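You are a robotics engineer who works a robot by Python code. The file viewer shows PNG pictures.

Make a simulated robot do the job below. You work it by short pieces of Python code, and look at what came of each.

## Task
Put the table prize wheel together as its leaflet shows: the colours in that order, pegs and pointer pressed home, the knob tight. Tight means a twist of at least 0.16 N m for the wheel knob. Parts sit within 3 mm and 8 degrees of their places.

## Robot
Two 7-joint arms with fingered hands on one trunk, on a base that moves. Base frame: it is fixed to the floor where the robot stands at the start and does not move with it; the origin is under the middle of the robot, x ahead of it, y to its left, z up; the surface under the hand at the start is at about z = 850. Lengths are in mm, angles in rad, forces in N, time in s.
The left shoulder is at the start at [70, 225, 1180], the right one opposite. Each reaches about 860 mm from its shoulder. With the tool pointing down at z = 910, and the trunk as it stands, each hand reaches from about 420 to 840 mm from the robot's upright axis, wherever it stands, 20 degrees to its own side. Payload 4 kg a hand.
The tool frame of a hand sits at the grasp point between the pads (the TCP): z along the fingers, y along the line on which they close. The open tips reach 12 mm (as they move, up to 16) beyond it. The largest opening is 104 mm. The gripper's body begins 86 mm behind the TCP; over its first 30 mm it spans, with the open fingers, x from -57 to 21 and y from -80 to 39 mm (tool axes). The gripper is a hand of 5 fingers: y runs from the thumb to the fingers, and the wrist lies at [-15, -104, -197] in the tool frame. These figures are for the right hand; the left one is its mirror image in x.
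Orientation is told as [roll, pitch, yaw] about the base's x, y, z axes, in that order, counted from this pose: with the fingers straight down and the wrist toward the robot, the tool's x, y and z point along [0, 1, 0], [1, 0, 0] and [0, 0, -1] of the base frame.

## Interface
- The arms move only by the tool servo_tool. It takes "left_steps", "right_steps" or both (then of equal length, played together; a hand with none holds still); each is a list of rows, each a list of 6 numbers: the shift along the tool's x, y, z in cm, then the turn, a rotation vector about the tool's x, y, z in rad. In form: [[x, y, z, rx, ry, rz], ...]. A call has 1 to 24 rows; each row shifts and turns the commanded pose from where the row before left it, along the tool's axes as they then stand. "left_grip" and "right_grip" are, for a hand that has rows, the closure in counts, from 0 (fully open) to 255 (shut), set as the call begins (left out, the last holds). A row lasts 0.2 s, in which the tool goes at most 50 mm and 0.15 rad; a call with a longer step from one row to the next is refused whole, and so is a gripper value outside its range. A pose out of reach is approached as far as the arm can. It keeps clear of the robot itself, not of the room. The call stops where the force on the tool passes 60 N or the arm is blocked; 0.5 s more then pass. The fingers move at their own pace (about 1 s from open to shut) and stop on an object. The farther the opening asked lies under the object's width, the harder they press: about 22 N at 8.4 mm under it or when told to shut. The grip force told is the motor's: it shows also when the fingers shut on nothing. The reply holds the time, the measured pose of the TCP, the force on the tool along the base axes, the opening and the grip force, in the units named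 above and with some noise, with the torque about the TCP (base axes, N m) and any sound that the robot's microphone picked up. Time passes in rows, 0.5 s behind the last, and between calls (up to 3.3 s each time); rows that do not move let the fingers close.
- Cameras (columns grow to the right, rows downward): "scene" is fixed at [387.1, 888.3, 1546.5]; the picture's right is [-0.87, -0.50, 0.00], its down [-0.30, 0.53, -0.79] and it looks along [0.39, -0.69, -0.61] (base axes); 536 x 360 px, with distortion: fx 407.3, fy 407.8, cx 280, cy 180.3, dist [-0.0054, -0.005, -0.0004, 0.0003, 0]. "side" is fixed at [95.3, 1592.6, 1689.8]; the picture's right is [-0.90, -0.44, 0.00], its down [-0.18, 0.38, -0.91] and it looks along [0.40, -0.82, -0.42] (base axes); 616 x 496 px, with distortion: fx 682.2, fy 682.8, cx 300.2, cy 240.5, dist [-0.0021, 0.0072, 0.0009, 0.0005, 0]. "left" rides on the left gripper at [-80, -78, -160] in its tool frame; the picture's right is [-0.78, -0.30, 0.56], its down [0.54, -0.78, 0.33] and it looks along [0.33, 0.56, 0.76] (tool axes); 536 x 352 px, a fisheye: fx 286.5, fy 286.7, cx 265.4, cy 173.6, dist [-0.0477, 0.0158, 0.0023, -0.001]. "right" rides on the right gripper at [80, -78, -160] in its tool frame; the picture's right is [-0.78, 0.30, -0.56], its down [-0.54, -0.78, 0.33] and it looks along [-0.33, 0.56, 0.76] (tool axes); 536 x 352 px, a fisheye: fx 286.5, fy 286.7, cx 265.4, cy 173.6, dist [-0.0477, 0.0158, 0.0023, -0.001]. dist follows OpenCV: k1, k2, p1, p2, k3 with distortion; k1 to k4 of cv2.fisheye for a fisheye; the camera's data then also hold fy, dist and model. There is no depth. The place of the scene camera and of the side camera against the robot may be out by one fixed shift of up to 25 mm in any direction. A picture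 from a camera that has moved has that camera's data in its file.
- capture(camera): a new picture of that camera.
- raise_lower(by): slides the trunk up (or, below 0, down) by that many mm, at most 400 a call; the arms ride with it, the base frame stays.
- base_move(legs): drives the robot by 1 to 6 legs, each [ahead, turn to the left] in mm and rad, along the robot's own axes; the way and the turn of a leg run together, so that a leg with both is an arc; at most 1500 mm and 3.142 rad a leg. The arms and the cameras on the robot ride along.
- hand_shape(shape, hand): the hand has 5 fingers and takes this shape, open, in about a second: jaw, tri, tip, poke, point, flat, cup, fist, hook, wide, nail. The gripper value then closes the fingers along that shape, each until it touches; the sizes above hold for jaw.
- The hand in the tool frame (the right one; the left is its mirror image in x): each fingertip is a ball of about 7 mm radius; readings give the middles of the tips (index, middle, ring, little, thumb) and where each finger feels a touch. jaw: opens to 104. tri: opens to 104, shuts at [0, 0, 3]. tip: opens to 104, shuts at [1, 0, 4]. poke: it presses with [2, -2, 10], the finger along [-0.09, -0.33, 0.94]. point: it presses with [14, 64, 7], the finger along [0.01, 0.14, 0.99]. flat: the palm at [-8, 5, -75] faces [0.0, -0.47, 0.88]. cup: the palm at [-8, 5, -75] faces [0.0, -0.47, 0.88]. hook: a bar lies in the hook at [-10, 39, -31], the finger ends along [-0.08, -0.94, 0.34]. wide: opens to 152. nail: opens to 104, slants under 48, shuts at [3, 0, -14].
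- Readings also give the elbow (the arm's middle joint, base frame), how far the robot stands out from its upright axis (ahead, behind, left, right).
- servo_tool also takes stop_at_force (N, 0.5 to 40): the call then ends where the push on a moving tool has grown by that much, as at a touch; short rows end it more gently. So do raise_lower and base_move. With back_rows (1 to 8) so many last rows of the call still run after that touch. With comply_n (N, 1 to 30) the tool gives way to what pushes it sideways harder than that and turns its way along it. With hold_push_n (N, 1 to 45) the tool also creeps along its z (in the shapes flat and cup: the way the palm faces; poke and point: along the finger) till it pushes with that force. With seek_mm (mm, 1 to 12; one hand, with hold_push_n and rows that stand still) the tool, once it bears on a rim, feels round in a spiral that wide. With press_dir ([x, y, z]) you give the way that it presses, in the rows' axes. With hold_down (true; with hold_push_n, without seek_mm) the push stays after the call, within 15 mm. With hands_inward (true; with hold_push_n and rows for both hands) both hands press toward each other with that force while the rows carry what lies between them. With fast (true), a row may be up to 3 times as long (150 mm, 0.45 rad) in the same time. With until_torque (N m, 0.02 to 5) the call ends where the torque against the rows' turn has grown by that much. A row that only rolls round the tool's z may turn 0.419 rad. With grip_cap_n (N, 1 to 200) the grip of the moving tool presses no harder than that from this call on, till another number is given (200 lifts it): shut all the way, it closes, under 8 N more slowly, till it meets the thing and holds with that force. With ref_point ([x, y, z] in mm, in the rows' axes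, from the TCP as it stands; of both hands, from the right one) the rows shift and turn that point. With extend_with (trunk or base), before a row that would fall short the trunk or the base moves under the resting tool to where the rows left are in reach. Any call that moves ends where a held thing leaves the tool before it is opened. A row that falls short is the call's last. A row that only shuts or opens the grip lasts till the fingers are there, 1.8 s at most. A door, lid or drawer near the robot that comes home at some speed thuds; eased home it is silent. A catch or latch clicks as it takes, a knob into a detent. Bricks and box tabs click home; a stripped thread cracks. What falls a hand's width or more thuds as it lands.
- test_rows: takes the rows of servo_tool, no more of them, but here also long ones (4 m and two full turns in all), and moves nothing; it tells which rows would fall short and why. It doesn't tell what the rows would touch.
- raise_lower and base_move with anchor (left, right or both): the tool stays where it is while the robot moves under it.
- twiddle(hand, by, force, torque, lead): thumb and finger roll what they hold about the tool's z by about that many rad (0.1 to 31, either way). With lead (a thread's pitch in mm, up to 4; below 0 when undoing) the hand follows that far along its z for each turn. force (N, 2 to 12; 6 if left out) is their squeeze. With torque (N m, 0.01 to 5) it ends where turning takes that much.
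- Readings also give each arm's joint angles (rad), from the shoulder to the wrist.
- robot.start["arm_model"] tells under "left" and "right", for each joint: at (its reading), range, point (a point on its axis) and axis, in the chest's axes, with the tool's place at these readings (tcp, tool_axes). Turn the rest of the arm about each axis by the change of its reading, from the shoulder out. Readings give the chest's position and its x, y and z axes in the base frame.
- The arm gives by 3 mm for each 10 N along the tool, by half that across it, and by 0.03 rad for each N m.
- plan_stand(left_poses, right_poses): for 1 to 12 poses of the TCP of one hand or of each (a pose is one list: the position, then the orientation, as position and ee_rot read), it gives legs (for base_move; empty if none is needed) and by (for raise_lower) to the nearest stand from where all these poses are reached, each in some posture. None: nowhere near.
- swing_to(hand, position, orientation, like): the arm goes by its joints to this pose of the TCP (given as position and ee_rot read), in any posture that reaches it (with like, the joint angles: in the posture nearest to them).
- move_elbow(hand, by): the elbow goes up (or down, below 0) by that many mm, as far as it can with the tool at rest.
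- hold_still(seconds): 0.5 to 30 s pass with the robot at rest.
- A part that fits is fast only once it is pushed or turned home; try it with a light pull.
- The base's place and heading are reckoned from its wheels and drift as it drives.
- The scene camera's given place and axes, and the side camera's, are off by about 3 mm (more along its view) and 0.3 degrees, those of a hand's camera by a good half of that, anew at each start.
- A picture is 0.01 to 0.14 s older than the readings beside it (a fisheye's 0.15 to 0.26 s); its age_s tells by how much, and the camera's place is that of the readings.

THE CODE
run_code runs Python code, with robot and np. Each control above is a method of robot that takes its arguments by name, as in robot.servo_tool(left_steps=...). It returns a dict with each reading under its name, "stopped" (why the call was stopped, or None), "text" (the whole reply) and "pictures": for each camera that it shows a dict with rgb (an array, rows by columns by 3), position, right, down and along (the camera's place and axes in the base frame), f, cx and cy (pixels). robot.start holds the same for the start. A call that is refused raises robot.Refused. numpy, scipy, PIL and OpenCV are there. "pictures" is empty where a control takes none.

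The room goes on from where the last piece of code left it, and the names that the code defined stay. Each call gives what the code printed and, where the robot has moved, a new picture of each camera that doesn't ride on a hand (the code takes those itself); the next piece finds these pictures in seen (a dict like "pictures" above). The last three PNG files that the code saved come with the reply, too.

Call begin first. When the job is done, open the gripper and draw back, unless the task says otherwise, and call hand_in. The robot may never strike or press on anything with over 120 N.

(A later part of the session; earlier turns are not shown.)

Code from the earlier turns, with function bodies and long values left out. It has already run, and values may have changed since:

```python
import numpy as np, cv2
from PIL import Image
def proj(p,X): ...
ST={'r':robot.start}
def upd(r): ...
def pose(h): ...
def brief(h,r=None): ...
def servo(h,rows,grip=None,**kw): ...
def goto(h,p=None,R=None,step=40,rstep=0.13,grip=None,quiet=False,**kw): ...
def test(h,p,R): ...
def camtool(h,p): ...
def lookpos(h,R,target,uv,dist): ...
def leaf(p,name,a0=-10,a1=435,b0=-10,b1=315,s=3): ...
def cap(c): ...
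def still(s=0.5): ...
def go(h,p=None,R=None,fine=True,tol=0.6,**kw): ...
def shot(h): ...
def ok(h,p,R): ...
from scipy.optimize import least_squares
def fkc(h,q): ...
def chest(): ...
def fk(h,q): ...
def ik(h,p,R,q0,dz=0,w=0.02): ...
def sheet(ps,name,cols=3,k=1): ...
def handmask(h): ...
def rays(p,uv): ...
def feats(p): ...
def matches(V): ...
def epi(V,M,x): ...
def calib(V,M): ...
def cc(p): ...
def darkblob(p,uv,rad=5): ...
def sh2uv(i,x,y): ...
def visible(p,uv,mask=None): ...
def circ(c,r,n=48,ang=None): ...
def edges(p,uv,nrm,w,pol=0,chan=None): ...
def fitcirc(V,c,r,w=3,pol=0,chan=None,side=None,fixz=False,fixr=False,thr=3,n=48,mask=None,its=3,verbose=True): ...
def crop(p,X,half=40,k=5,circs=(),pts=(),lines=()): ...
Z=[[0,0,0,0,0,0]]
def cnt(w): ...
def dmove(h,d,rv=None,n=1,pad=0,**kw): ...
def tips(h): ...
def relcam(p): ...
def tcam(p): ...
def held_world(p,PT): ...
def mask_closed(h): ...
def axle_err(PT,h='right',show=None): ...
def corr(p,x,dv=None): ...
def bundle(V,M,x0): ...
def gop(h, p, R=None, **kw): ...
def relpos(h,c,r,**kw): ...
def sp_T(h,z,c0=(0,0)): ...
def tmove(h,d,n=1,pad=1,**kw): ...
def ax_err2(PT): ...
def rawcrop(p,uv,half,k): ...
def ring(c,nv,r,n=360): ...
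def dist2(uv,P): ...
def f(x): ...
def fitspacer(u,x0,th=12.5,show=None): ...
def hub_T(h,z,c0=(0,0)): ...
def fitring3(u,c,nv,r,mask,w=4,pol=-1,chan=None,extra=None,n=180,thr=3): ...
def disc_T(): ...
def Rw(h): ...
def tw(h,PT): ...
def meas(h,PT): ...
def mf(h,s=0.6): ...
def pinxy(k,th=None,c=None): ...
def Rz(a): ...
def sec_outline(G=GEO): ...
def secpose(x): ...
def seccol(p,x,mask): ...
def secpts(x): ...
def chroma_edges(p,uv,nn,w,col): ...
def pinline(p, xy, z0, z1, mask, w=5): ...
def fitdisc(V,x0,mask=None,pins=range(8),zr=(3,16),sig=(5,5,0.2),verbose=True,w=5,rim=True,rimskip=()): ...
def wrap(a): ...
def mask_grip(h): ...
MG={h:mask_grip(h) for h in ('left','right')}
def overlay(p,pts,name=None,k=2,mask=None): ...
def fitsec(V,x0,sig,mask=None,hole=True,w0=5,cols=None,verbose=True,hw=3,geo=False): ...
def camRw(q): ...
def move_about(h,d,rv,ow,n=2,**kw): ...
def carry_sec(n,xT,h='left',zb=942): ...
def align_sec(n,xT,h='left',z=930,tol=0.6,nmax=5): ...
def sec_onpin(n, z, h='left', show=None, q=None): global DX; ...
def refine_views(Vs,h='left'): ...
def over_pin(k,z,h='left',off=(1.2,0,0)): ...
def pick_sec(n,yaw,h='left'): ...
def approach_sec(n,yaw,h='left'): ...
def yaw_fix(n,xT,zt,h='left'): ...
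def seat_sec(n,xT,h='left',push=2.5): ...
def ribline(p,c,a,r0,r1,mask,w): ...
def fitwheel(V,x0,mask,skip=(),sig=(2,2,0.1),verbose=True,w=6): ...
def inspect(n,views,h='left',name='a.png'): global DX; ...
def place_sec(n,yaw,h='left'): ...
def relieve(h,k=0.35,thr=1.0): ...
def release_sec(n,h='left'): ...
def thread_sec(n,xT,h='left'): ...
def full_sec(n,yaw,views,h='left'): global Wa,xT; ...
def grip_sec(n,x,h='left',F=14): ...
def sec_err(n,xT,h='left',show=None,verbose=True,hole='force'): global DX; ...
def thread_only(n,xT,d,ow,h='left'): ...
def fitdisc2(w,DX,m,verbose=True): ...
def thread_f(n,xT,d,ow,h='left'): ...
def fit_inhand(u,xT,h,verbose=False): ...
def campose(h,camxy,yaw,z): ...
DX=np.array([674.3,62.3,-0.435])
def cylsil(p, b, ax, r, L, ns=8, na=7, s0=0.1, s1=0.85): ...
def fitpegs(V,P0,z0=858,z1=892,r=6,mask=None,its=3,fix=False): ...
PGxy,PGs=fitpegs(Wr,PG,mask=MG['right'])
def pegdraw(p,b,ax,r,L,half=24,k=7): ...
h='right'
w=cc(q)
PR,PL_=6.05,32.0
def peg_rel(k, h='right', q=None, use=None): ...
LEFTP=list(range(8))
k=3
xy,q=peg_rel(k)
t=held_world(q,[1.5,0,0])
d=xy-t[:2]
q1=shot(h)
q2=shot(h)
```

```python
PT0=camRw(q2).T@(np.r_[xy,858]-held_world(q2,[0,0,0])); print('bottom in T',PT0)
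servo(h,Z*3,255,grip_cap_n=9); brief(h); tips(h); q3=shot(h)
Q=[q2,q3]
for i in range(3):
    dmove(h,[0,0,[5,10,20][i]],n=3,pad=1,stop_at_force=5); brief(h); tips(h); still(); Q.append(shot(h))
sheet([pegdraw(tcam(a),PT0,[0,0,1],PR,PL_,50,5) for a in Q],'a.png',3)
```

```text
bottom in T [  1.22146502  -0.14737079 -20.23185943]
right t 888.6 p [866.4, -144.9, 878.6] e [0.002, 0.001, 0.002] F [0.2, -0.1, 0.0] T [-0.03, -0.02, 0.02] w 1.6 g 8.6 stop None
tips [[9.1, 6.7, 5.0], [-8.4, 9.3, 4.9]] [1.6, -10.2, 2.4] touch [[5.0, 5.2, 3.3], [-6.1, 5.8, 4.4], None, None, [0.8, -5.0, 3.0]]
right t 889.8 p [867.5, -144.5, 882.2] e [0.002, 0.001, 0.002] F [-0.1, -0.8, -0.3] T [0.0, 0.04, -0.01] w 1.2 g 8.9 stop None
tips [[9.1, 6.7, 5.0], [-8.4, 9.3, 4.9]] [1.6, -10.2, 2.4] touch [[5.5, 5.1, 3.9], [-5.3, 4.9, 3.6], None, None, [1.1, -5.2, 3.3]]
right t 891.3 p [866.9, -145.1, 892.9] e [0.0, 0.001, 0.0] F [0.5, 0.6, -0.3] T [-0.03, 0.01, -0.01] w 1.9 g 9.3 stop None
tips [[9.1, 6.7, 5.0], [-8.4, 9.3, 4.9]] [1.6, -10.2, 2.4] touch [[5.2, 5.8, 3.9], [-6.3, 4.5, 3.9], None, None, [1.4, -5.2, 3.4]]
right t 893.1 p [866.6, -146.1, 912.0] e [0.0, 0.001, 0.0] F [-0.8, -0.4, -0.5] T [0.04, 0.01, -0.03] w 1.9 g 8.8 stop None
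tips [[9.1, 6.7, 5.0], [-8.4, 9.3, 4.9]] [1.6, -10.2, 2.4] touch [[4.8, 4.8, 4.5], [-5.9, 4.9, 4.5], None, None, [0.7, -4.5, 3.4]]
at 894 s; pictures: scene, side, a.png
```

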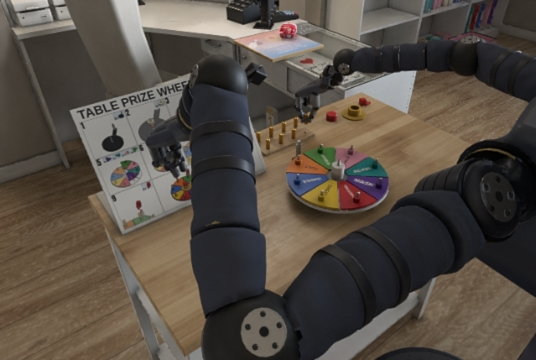

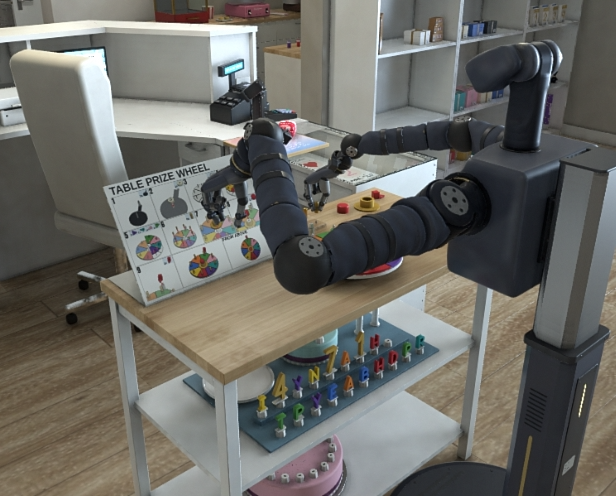

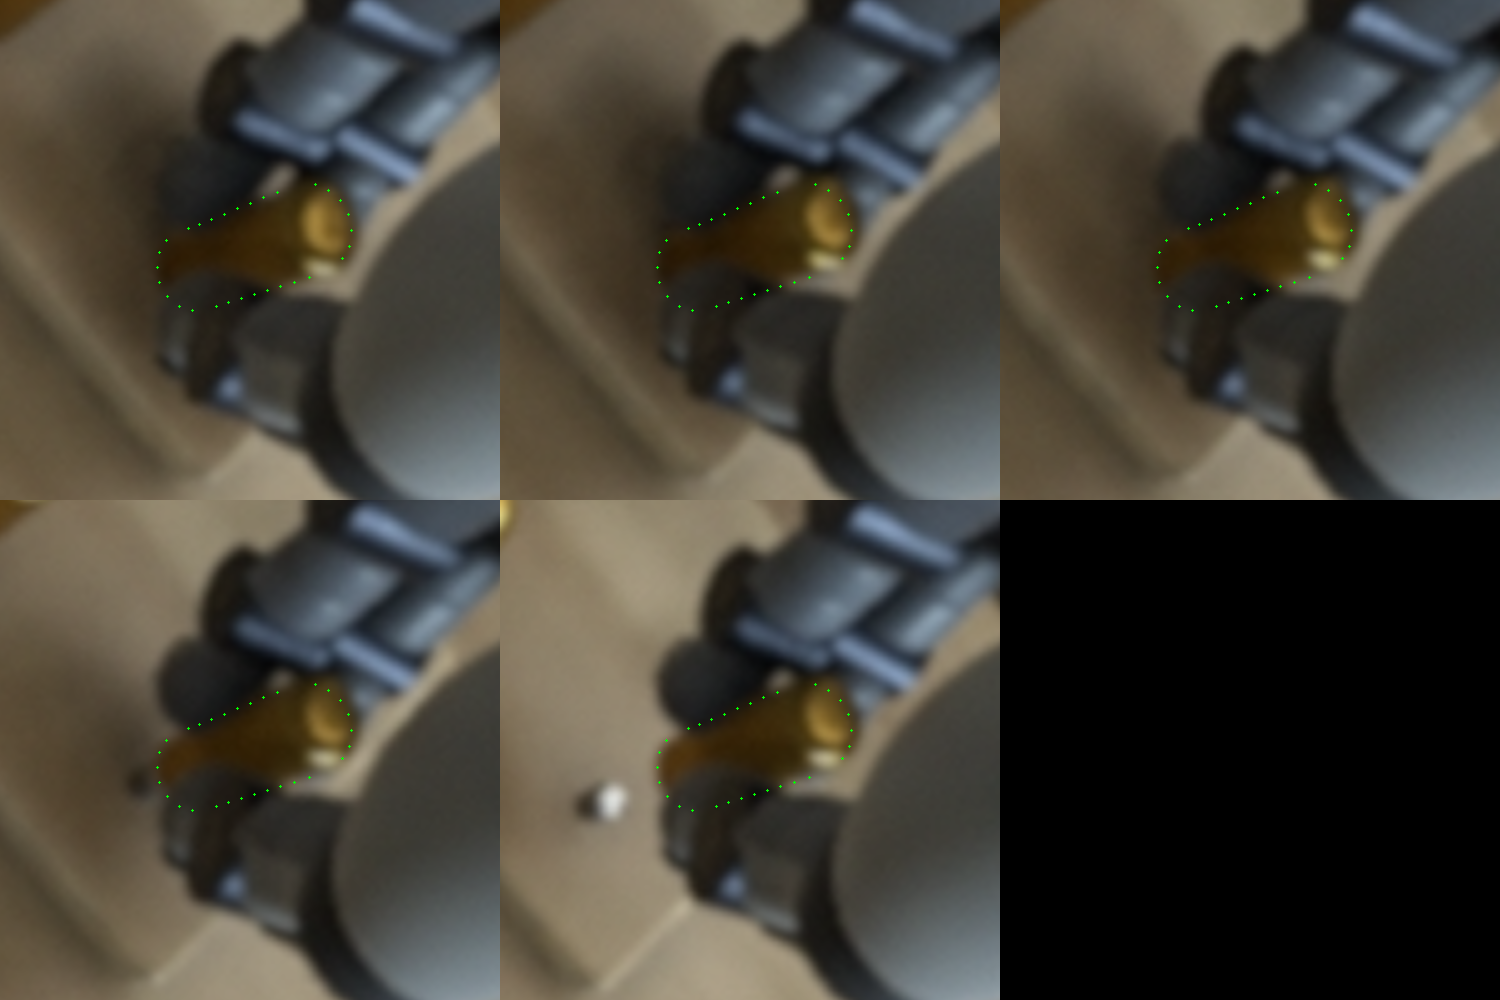

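```python
LEFTP.remove(3)
dmove(h,[0,0,65],n=3,pad=0)
pk=pinxy(0,DX[2],DX[:2])
gop(h,[790,-70,978],[0,0,0.2]); Va=[shot(h)]
gop(h,[pk[0],pk[1]-25,978],[0,0,0.3]); Va.append(shot(h))
gop(h,[pk[0]-1.5,pk[1],962],[0,0,0.3]); Va.append(shot(h))
for q in Va: dx=fitwheel([cc(q)],DX,MG[h])
DX=dx
sheet([overlay(cc(q),[[*pinxy(k,DX[2],DX[:2]),z] for k in range(8) for z in (909.3,925.5)],None,1.6) for q in Va],'a.png',2)
sheet([crop(cc(q),[*pinxy(0,DX[2],DX[:2]),917],30,9,circs=[[*pinxy(0,DX[2],DX[:2]),909.3,9]],pts=[[*pinxy(0,DX[2],DX[:2]),923]]) for q in Va],'b.png',3)
```

```text
wheel [673.3476  63.7947  -0.4308] rim 0 pins [] ribs [] sec [(0, 24, 0.51), (1, 15, 1.43), (2, 18, 0.53), (6, 10, 0.95), (7, 7, 1.49)]
wheel [674.1789  62.6155  -0.4282] rim 0 pins [] ribs [] sec [(0, 23, 0.92), (1, 15, 0.88), (2, 17, 0.95), (3, 4, 1.56), (5, 6, 0.49), (7, 8, 1.37)]
wheel [674.1899  62.7648  -0.4268] rim 0 pins [] ribs [] sec [(0, 20, 0.57), (1, 18, 1.6), (2, 18, 1.26), (3, 6, 0.78), (7, 12, 0.27)]
at 899 s; pictures: scene, side, a.png, b.png
```

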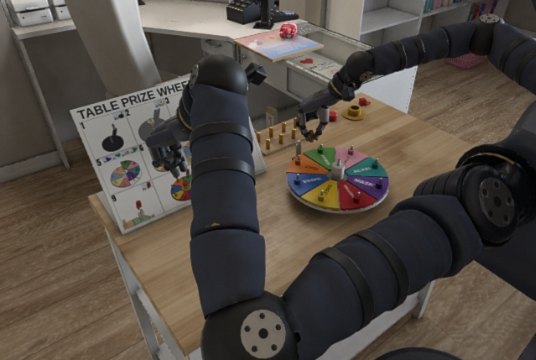

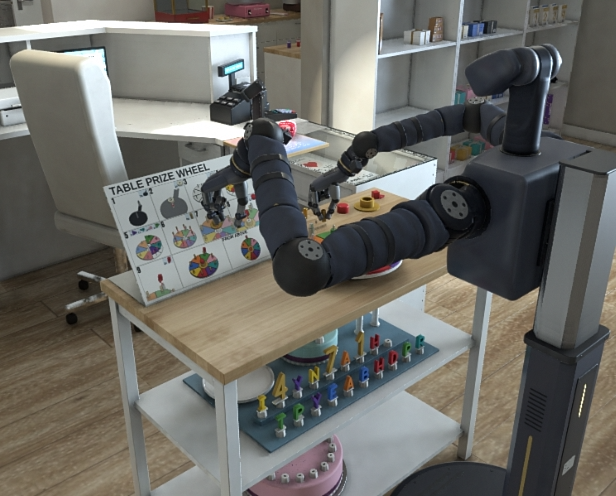

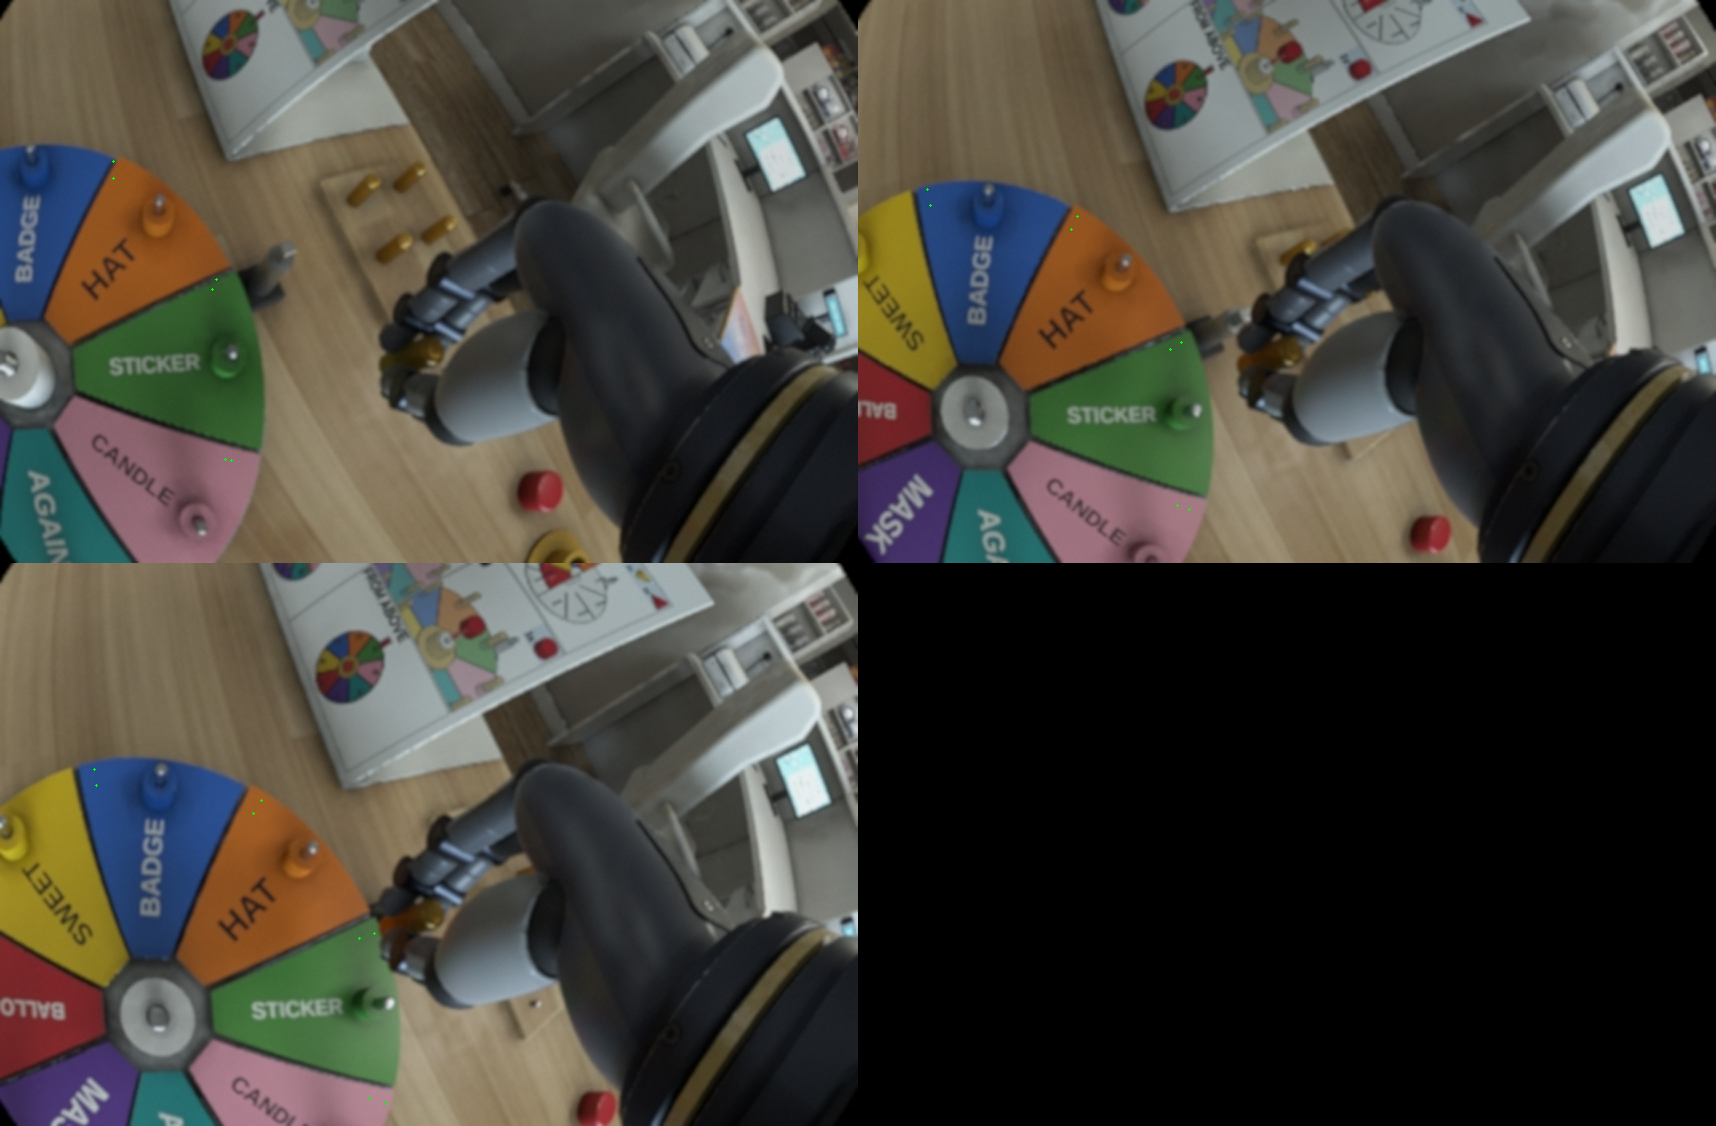

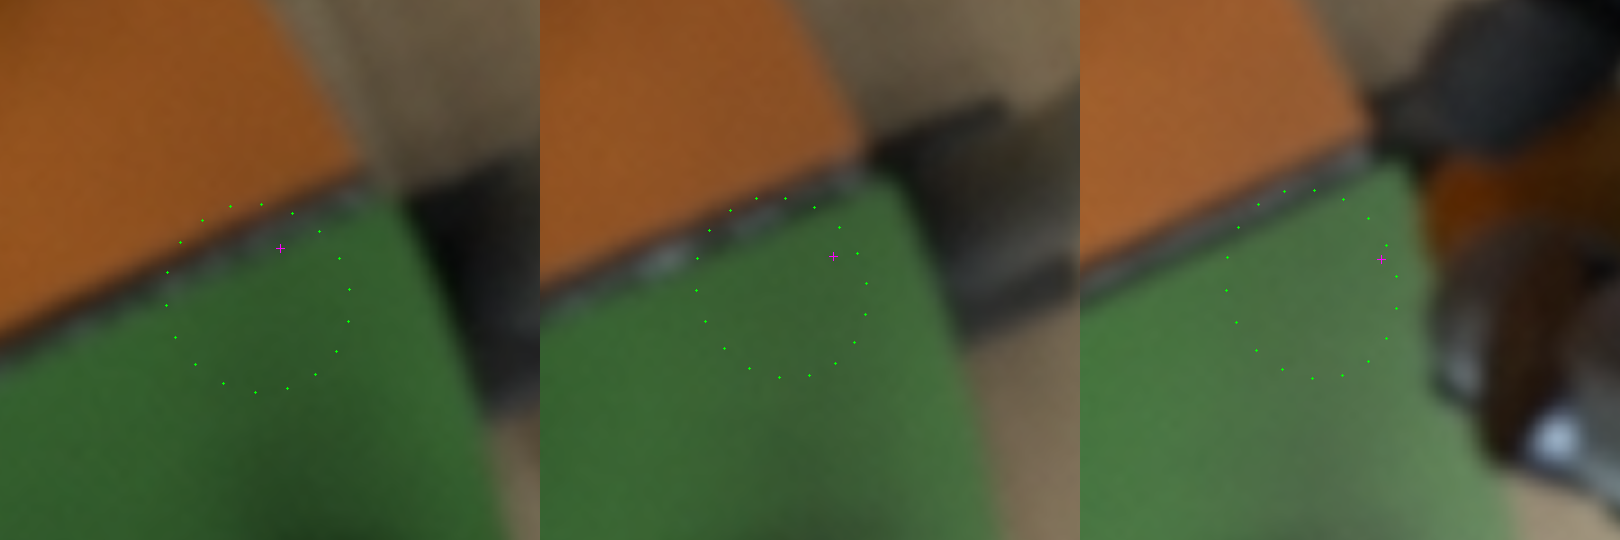

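```python
def chrom(c):
    c=np.asarray(c,float); return c/(c.sum(-1,keepdims=True)+15)
w=cc(Va[2]); th=-0.76
COL=np.array([np.median([chrom(cc(q)['rgb'][int(round(u[1])),int(round(u[0]))]) for q in Va[1:] for u in proj(cc(q),[[*(DX[:2]+r*np.array([np.cos(th+k*np.pi/4+da),np.sin(th+k*np.pi/4+da)])),895.3] for r in (40,45,50,55) for da in (-.2,.2)]) if 0<=u[0]<535 and 0<=u[1]<351],0) for k in range(8)])
print(COL.round(2))
def coarse(w,mask):
    a=np.arange(0,2*np.pi,.01); A=[];C=[]
    for r in (45,70,95):
        uv=proj(w,circ([*DX[:2],895.3],r,ang=a)[0]); m=visible(w,uv,mask); u=np.round(uv[m]).astype(int); A.append(a[m]); C.append(chrom(w['rgb'][u[:,1],u[:,0]]))
    A=np.concatenate(A); C=np.concatenate(C); ths=np.arange(-np.pi,np.pi,.005)
    sc=[np.minimum(np.linalg.norm(C-COL[np.round((A-t)/(np.pi/4)).astype(int)%8],axis=1),.2).mean() for t in ths]
    return ths[np.argmin(sc)]
def wheel(w,h='right',verbose=True,mask=None):
    mask=MG[h] if mask is None else mask
    return fitwheel([w],[*DX[:2],coarse(w,mask)],mask,verbose=verbose)
DXs=[wheel(cc(q)) for q in Va]; DX=np.mean(DXs[1:],0)
def pinfit(w,xy,mask=None,w0=3,zt=925.5,base=909.3):
    # dark round-ended pin on a coloured ground: fit xy from the edges of its colourless outline
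    im=w['rgb'].astype(float); ch=chrom(im); sat=np.linalg.norm(ch-ch.mean(-1,keepdims=True),axis=-1)*400
    p=dict(w); p['rgb']=np.repeat(sat[...,None],3,2); x=np.array(xy,float)
    def sil(x):
        uv,nn,K=cylsil(w,[*x,base],[0,0,1],2.5,zt-2.5-base,ns=7,na=5,s0=.1,s1=1.0)
        c=proj(w,[*x,zt-2.5]); d=c-proj(w,[*x,base]); a0=np.arctan2(d[1],d[0]); ra=2.5*w['f']/np.linalg.norm(np.r_[x,zt]-w['position'])
        an=a0+np.linspace(-1.1,1.1,5); nt=np.c_[np.cos(an),np.sin(an)]; uv[K==2]=c+ra*nt; nn[K==2]=nt
        return uv,nn,K
    for it in range(3):
        uv,nn,K=sil(x); e,st=edges(p,uv,nn,w0 if it==0 else 2,1); g=(st>2)&(visible(w,uv,mask) if mask is not None else True)
        if g.sum()<8: return None,None
        s=least_squares(lambda y:np.r_[((sil(y[:2])[0]-e)*nn).sum(1)[g]+y[2],y[2]*.5,(y[:2]-xy)*.1],np.r_[x,0],loss='soft_l1',f_scale=.4); x=s.x[:2]
    return x,(int(g.sum()),round(float(np.median(abs(s.fun))),2),round(s.x[2],2))
ims=[]
for q,dx in zip(Va,DXs):
    w=cc(q)
    for k in (0,1,2):
        x0=pinxy(k,dx[2],dx[:2]); x,inf=pinfit(w,x0); print(k,x0.round(1),None if x is None else (x-x0).round(2),inf)
        ims.append(crop(w,[*x0,912],22,10,circs=[[*x0,909.3,9],[*x0,909.3,2.5]],pts=[[*x0,923]]))
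sheet(ims,'a.png',3)
```

```text
[[0.25 0.45 0.23]
 [0.52 0.3  0.12]
 [0.16 0.28 0.49]
 [0.45 0.4  0.1 ]
 [0.57 0.17 0.19]
 [0.28 0.2  0.45]
 [0.14 0.4  0.4 ]
 [0.38 0.28 0.31]]
wheel [673.6659  63.3251  -0.7396] rim 0 pins [] ribs [] sec [(0, 52, 0.66), (1, 52, 0.31), (2, 30, 0.51), (6, 8, 0.3), (7, 37, 0.65)]
wheel [674.8272  62.3716  -0.7371] rim 0 pins [] ribs [] sec [(0, 51, 0.65), (1, 50, 0.28), (2, 50, 0.41), (3, 23, 0.16), (7, 26, 0.34)]
wheel [674.0443  62.645   -0.7364] rim 0 pins [] ribs [] sec [(0, 41, 0.66), (1, 50, 0.35), (2, 50, 0.54), (3, 28, 0.18), (7, 18, 0.4)]
0 [756.4 -12.2] [-0.18 -0.36] (24, 0.39, np.float64(1.23))
1 [785.5  68.5] [0.17 0.2 ] (24, 0.18, np.float64(-0.18))
2 [749.2 146.1] [-0.69  0.63] (23, 0.24, np.float64(-0.2))
0 [757.8 -12.9] [-1.55 -0.38] (19, 0.32, np.float64(1.03))
1 [786.7  67.8] [ 0.44 -0.22] (24, 0.38, np.float64(-0.03))
2 [750.1 145.3] [-0.07  0.82] (23, 0.37, np.float64(-0.08))
0 [757.  -12.6] [-1.38 -0.7 ] (13, 0.2, np.float64(0.48))
1 [785.9  68.1] [ 0.32 -0.86] (24, 0.51, np.float64(-0.11))
2 [749.3 145.6] [0.2  0.67] (24, 0.55, np.float64(-0.06))
at 899 s; pictures: a.png
```

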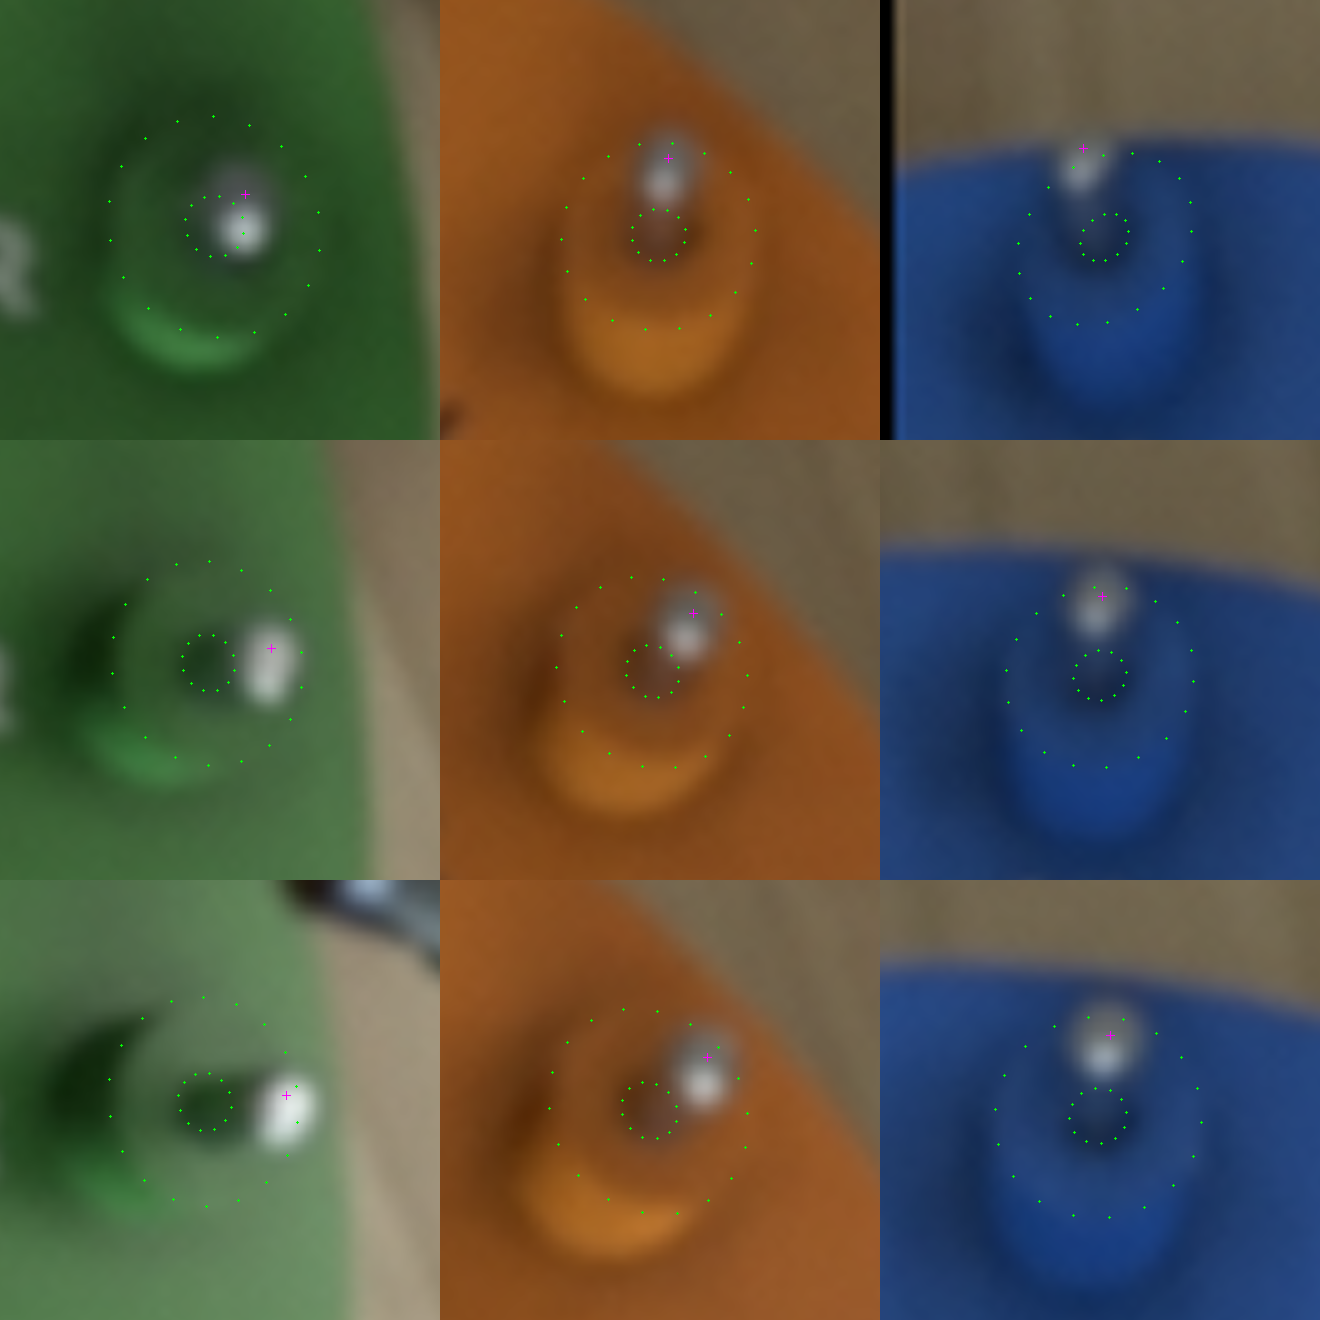

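```python
def peg_inhand(q,b0,verbose=True):
    t=tcam(q); im=q['rgb'].astype(float); ch=chrom(im); yl=((ch[...,0]+ch[...,1])/2-ch[...,2])*500
    p=dict(t); p['rgb']=np.repeat(yl[...,None],3,2); x=np.array(b0[:2],float)
    for it in range(3):
        uv,nn,K=cylsil(t,[*x,b0[2]],[0,0,1],PR,PL_,ns=5,s0=.72,s1=.92); e,st=edges(p,uv,nn,3 if it==0 else 2,-1); g=(K!=1)&(st>5)
        s=least_squares(lambda y:np.r_[((cylsil(t,[*y[:2],b0[2]],[0,0,1],PR,PL_,ns=5,s0=.72,s1=.92)[0]-e)*nn).sum(1)[g]+y[2],y[2]*1.0],np.r_[x,0],loss='soft_l1',f_scale=.4); x=s.x[:2]
    if verbose: print('  inhand',x.round(2),'n',g.sum(),'med',np.median(abs(s.fun)).round(2),'grow',s.x[2].round(2))
    return np.r_[x,b0[2]]
for q in Q+Va: peg_inhand(q,PT0)
def aim(k,PT,zb,h='right',verbose=True):
    global DX
    q=shot(h); dx=wheel(cc(q),h,verbose=False); DX[2]=dx[2]; t=held_world(q,PT); pk=pinxy(k,dx[2],dx[:2]); d=np.r_[pk-t[:2],zb-t[2]]
    if verbose: print('  aim',d.round(1),'bottom',t.round(1),'wheel',dx.round(3))
    return d,q,pk
PT=np.array([1.5,-0.2,PT0[2]])
for zb in (938,930,930):
    d,q,pk=aim(0,PT,zb); dmove(h,d,n=2,pad=1); still()
d,q,pk=aim(0,PT,930); peg_inhand(q,PT0)
w=cc(q); im=crop(w,[*pk,925],40,12,circs=[[*pk,909.3,9],[*pk,909.3,2.5],[*held_world(q,PT),6]],pts=[[*pk,923]]); Image.fromarray(im).save('a.png')
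```

```text
inhand [ 1.82 -1.05] n 15 med 0.37 grow -0.48
  inhand [ 2.64 -1.15] n 15 med 0.28 grow -0.45
  inhand [ 2.4 -0.9] n 17 med 0.2 grow -0.36
  inhand [ 2.49 -0.81] n 17 med 0.31 grow -0.41
  inhand [ 2.52 -1.04] n 17 med 0.26 grow -0.51
  inhand [ 2.05 -1.64] n 17 med 0.18 grow -0.36
  inhand [ 2.07 -1.72] n 17 med 0.31 grow -0.21
  inhand [ 2.13 -1.7 ] n 17 med 0.34 grow -0.35
  aim [-18.2 -29.6  -4.9] bottom [775.2  17.  942.9] wheel [674.041  62.615  -0.736]
  aim [-0.9  1.4 -6.8] bottom [759.  -13.8 936.8] wheel [675.321  63.083  -0.739]
  aim [-0.1 -0.7 -0.5] bottom [757.6 -12.  930.5] wheel [674.815  62.853  -0.74 ]
  aim [-1.   0.3  0.3] bottom [759.  -12.5 929.7] wheel [675.236  63.273  -0.739]
  inhand [ 2.11 -1.63] n 17 med 0.33 grow -0.33
at 903 s; pictures: scene, side, a.png
```

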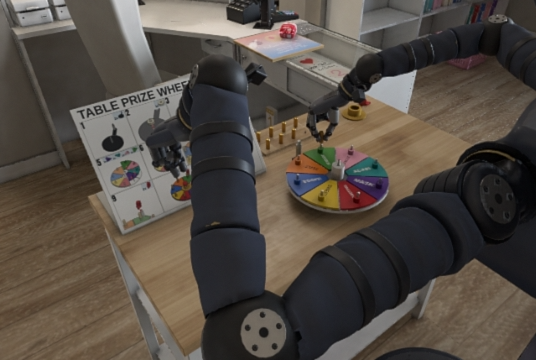

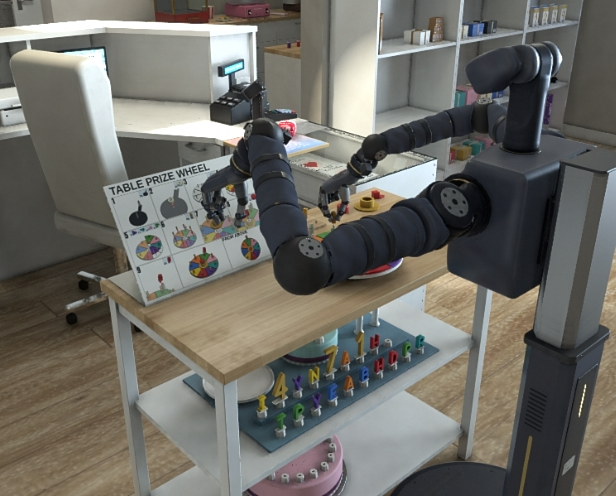

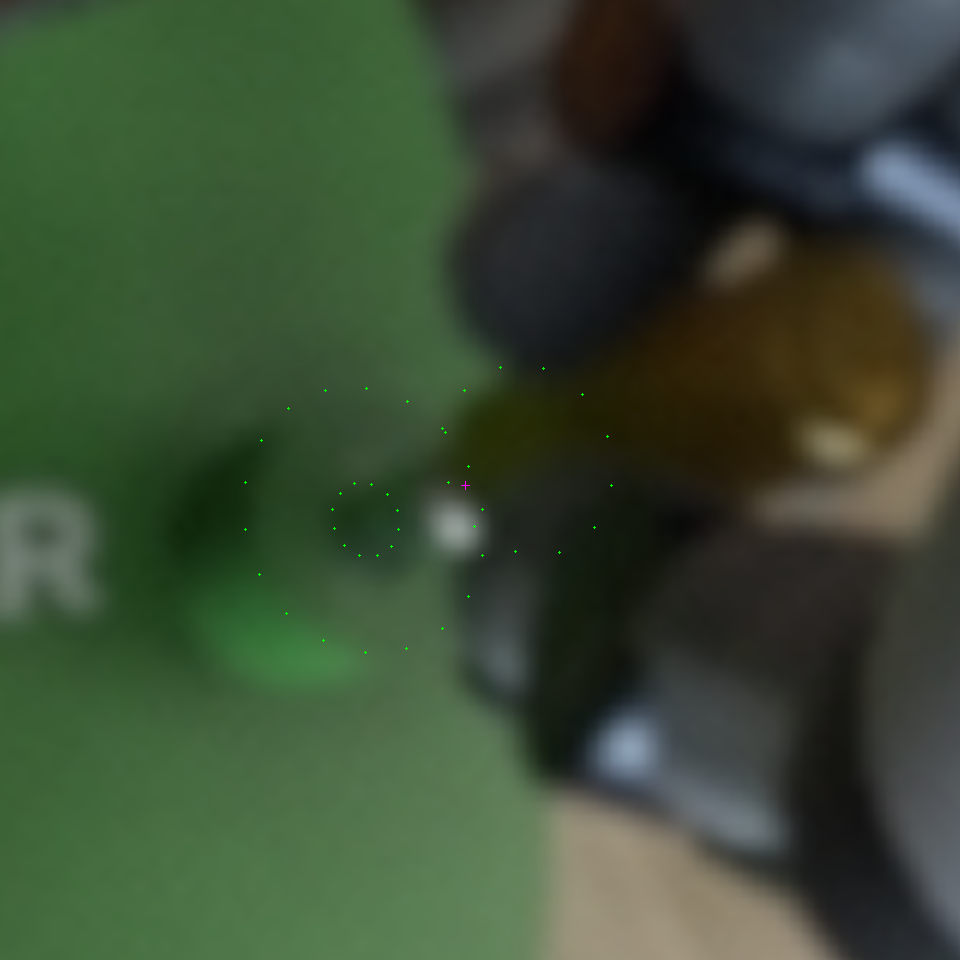

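```python
PT=np.array([2.0,-0.9,PT0[2]])
dd=d+camRw(q)@np.array([-1.15,0.05,0]); dmove(h,[dd[0],dd[1],0],pad=1); F0=mf(h)
Q=[shot(h)]
for i in range(3):
    r=dmove(h,[0,0,-4],n=4,pad=0,stop_at_force=2.5); F=mf(h); q=shot(h); Q.append(q); print(r['stopped'],held_world(q,PT).round(1),(F-F0).round(1),ST['r'].get('sounds')); peg_inhand(q,PT0)
    if r['stopped']: break
sheet([crop(cc(q),[*pk,925],40,6,circs=[[*pk,909.3,9],[*pk,909.3,2.5],[*held_world(q,PT),6]],pts=[[*pk,923]]) for q in Q],'a.png',4)
```

```text
None [757.6 -14.4 925.1] [-0.1  0.2  0.1] None
  inhand [ 2.   -1.59] n 17 med 0.38 grow -0.3
None [757.7 -13.3 922.5] [ 0.6 -0.5  1. ] None
  inhand [ 1.93 -1.32] n 17 med 0.33 grow -0.2
None [757.2 -15.  918.7] [ 0.8 -1.   2. ] None
  inhand [ 2.18 -1.19] n 17 med 0.4 grow -0.12
at 909 s; pictures: scene, side, a.png
```

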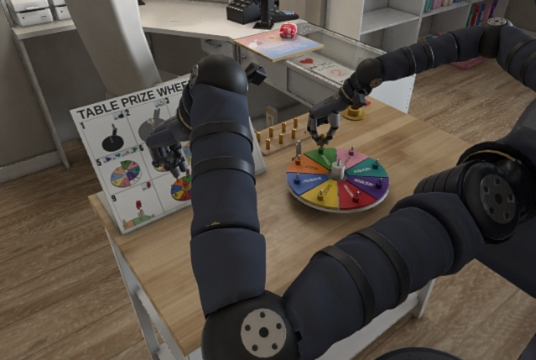

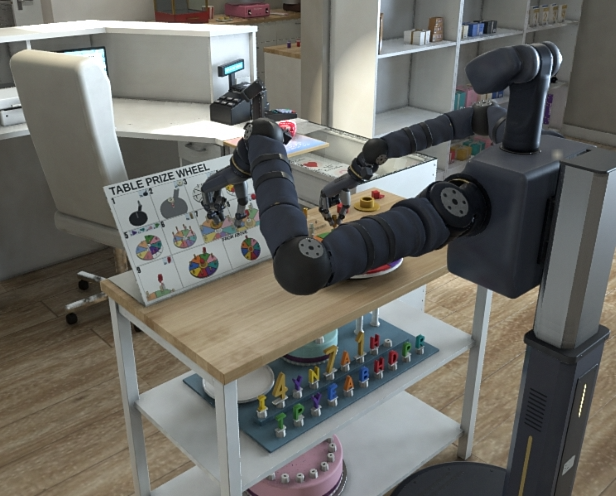

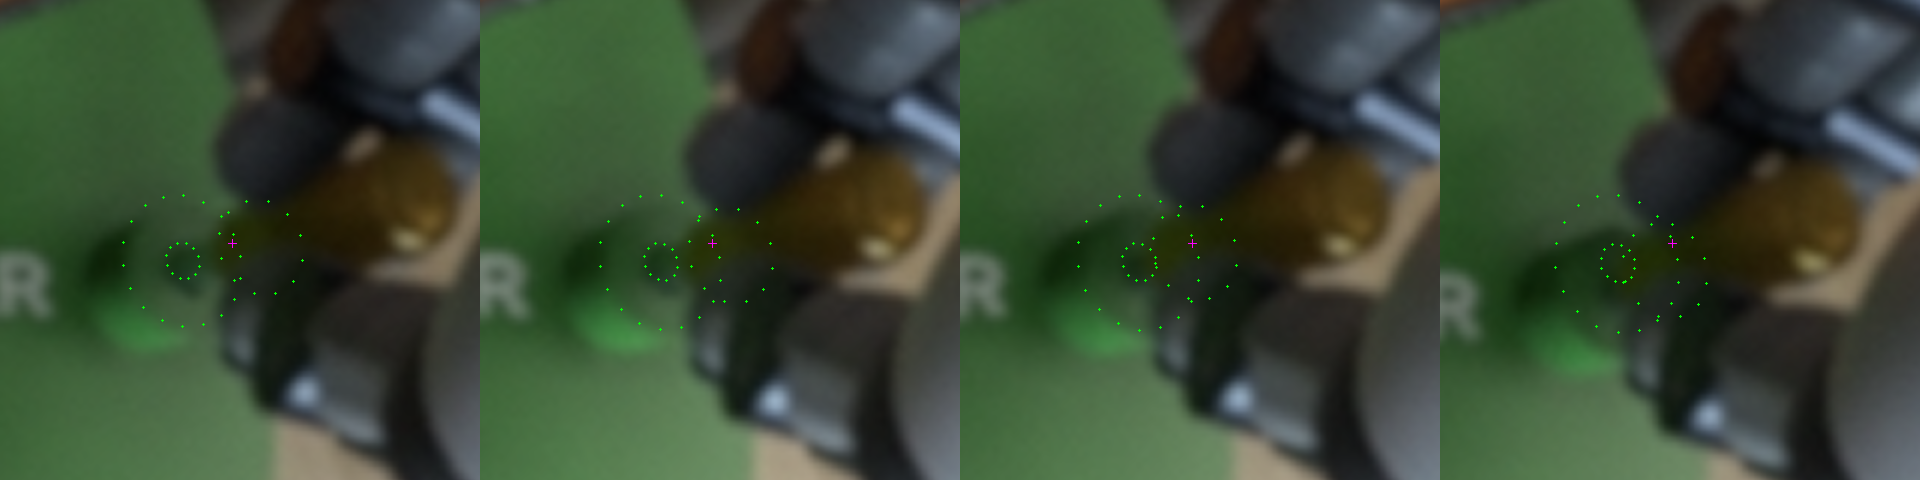

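```python
dmove(h,[0.5,-0.55,0],pad=1); print(mf(h)-F0)
Q=[]
for i in range(5):
    r=dmove(h,[0,0,-2.5],n=3,pad=0,stop_at_force=4); tx=r['text']; F=mf(h); q=shot(h); Q.append(q); print(r['stopped'],held_world(q,PT).round(1),(F-F0).round(1),[l for l in tx.split('\n') if 'sound' in l or 'hear' in l]); peg_inhand(q,PT0)
    if r['stopped'] or F[2]-F0[2]>6: break
print(tx)
sheet([crop(cc(q),[*pk,925],40,6,circs=[[*pk,909.3,9],[*pk,909.3,2.5],[*held_world(q,PT),6]],pts=[[*pk,923]]) for q in Q],'a.png',4)
```

```text
[ 0.02 -0.36  1.36]
None [756.7 -14.2 918.1] [ 0.3 -0.2  3. ] []
  inhand [ 2.76 -1.03] n 17 med 0.24 grow -0.37
None [757.5 -13.7 913.9] [ 0.2 -0.6  2.8] []
  inhand [ 2.59 -1.08] n 17 med 0.26 grow -0.38
None [758.1 -14.4 913.3] [ 1.  -0.8  4.7] []
  inhand [ 2.61 -1.34] n 16 med 0.34 grow -0.47
None [756.9 -12.6 912.4] [ 0.  -0.9  6.5] []
  inhand [ 2.76 -2.1 ] n 16 med 0.29 grow -0.49
clock: 915.5
left_position: [798.8, 471.0, 1122.0]
left_ee_rot: [-0.007, -0.001, -0.099]
left_wrist_force: [0.8, 0.0, 0.1]
left_wrist_torque: [-0.03, 0.02, 0.01]
left_grip_width: 31.3
left_grip_force: 0.2
left_shape: tri
left_fingertips: [[-9.2, 23.1, 3.8], [9.6, 23.1, 3.9], [25.6, -6.7, -54.8], [35.5, -7.9, -62.2], [0.4, -24.2, 2.9]]
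left_joint angles: [2.314, 1.606, -1.833, 2.082, 1.335, -1.536, 0.752]
left_elbow: [516.8, 712.9, 1187.8]
right_position: [754.4, -12.6, 932.1]
right_ee_rot: [-0.006, -0.002, 0.304]
right_wrist_force: [0.4, -0.3, 5.8]
right_wrist_torque: [0.03, -0.03, -0.02]
right_grip_width: 1.3
right_grip_force: 9.6
right_shape: tri
right_fingertips: [[8.5, 6.9, 4.5], [-9.4, 6.6, 3.8], [-25.1, -4.4, -64.9], [-36.7, -5.1, -69.8], [0.1, -9.8, 2.8]]
right_touch: [[4.5, 3.6, 4.3], [-5.0, 4.3, 5.5], -, -, [1.0, -5.0, 2.7]]
right_joint angles: [1.667, 0.463, -1.868, 1.611, 1.281, -0.745, 0.607]
right_elbow: [420.9, -240.3, 1204.5]
right joints allow a turn about the tool's z of: [2.618, -1.745]
trunk travel left (down, up): [-675.0, 265.0]
robot x, y, heading: [218.2, 232.6, -0.411]
stands out: [647.0, 270.0, 621.0, 428.0]
chest position: [220.7, 235.2, 1183.1]
chest axes: [[0.9161, -0.401, 0.0007], [0.401, 0.9161, 0.0], [-0.0006, 0.0003, 1.0]]
at 916 s; pictures: scene, side, a.png
```

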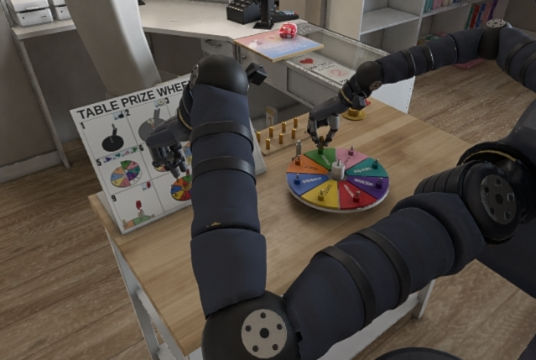

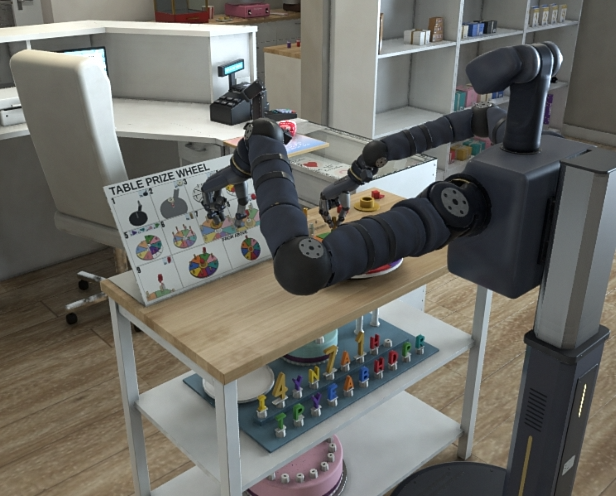

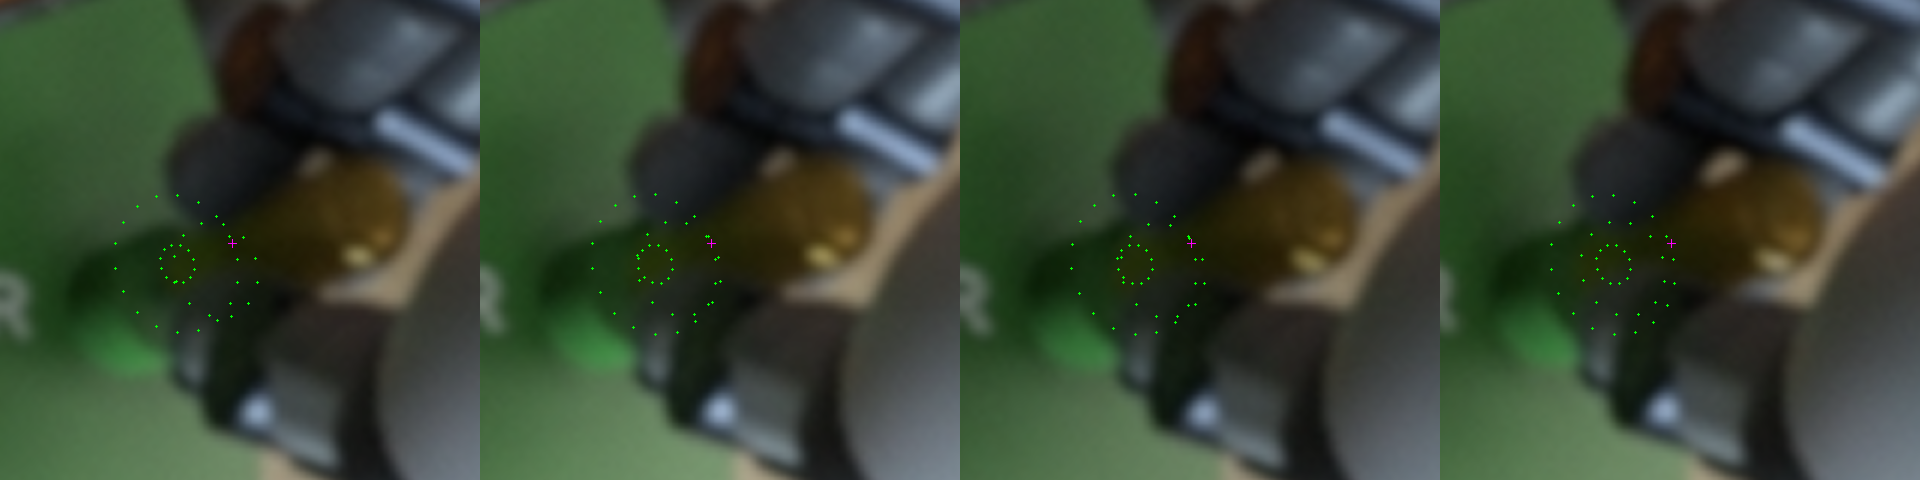

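```python
dmove(h,[0,0,1.5],pad=1); servo(h,Z*3,cnt(30),grip_cap_n=6); brief(h)
dmove(h,[0,0,40],n=3,pad=1); still(); Va=[shot(h)]
for p,yaw in [([800,-60,950],0.6),([770,-90,940],1.2)]:
    gop(h,[p[0],p[1],972],[0,0,yaw]); gop(h,p,[0,0,yaw]); Va.append(shot(h))
Wa=refine_views(Va,h); DXs=[wheel(w) for w in Wa]; DX=np.mean(DXs,0); pk=pinxy(0,DX[2],DX[:2])
sheet([pegdraw(w,[*pk,909.3],[0,0,1],PR,PL_,36,8) for w in Wa],'a.png',3)
```

```text
right t 919.2 p [754.6, -12.4, 932.6] e [-0.004, 0.004, 0.303] F [0.0, 0.7, -0.2] T [0.01, -0.03, 0.01] w 29.7 g 0.1 stop None
wheel [674.2847  62.8857  -0.7467] rim 0 pins [] ribs [] sec [(0, 41, 0.57), (1, 50, 0.31), (2, 50, 0.54), (3, 29, 0.59), (5, 10, 0.34), (6, 13, 0.39), (7, 34, 0.5)]
wheel [674.0832  62.6556  -0.7459] rim 0 pins [] ribs [] sec [(0, 48, 0.51), (1, 50, 0.39), (2, 51, 0.23), (3, 26, 0.48), (6, 21, 0.16), (7, 52, 0.85)]
wheel [674.1028  63.0621  -0.7473] rim 0 pins [] ribs [] sec [(0, 38, 0.34), (1, 48, 0.18), (2, 49, 0.31), (3, 15, 0.07), (4, 11, 0.03), (5, 41, 0.08), (6, 37, 0.41), (7, 30, 0.41)]
at 927 s; pictures: scene, side, a.png
```

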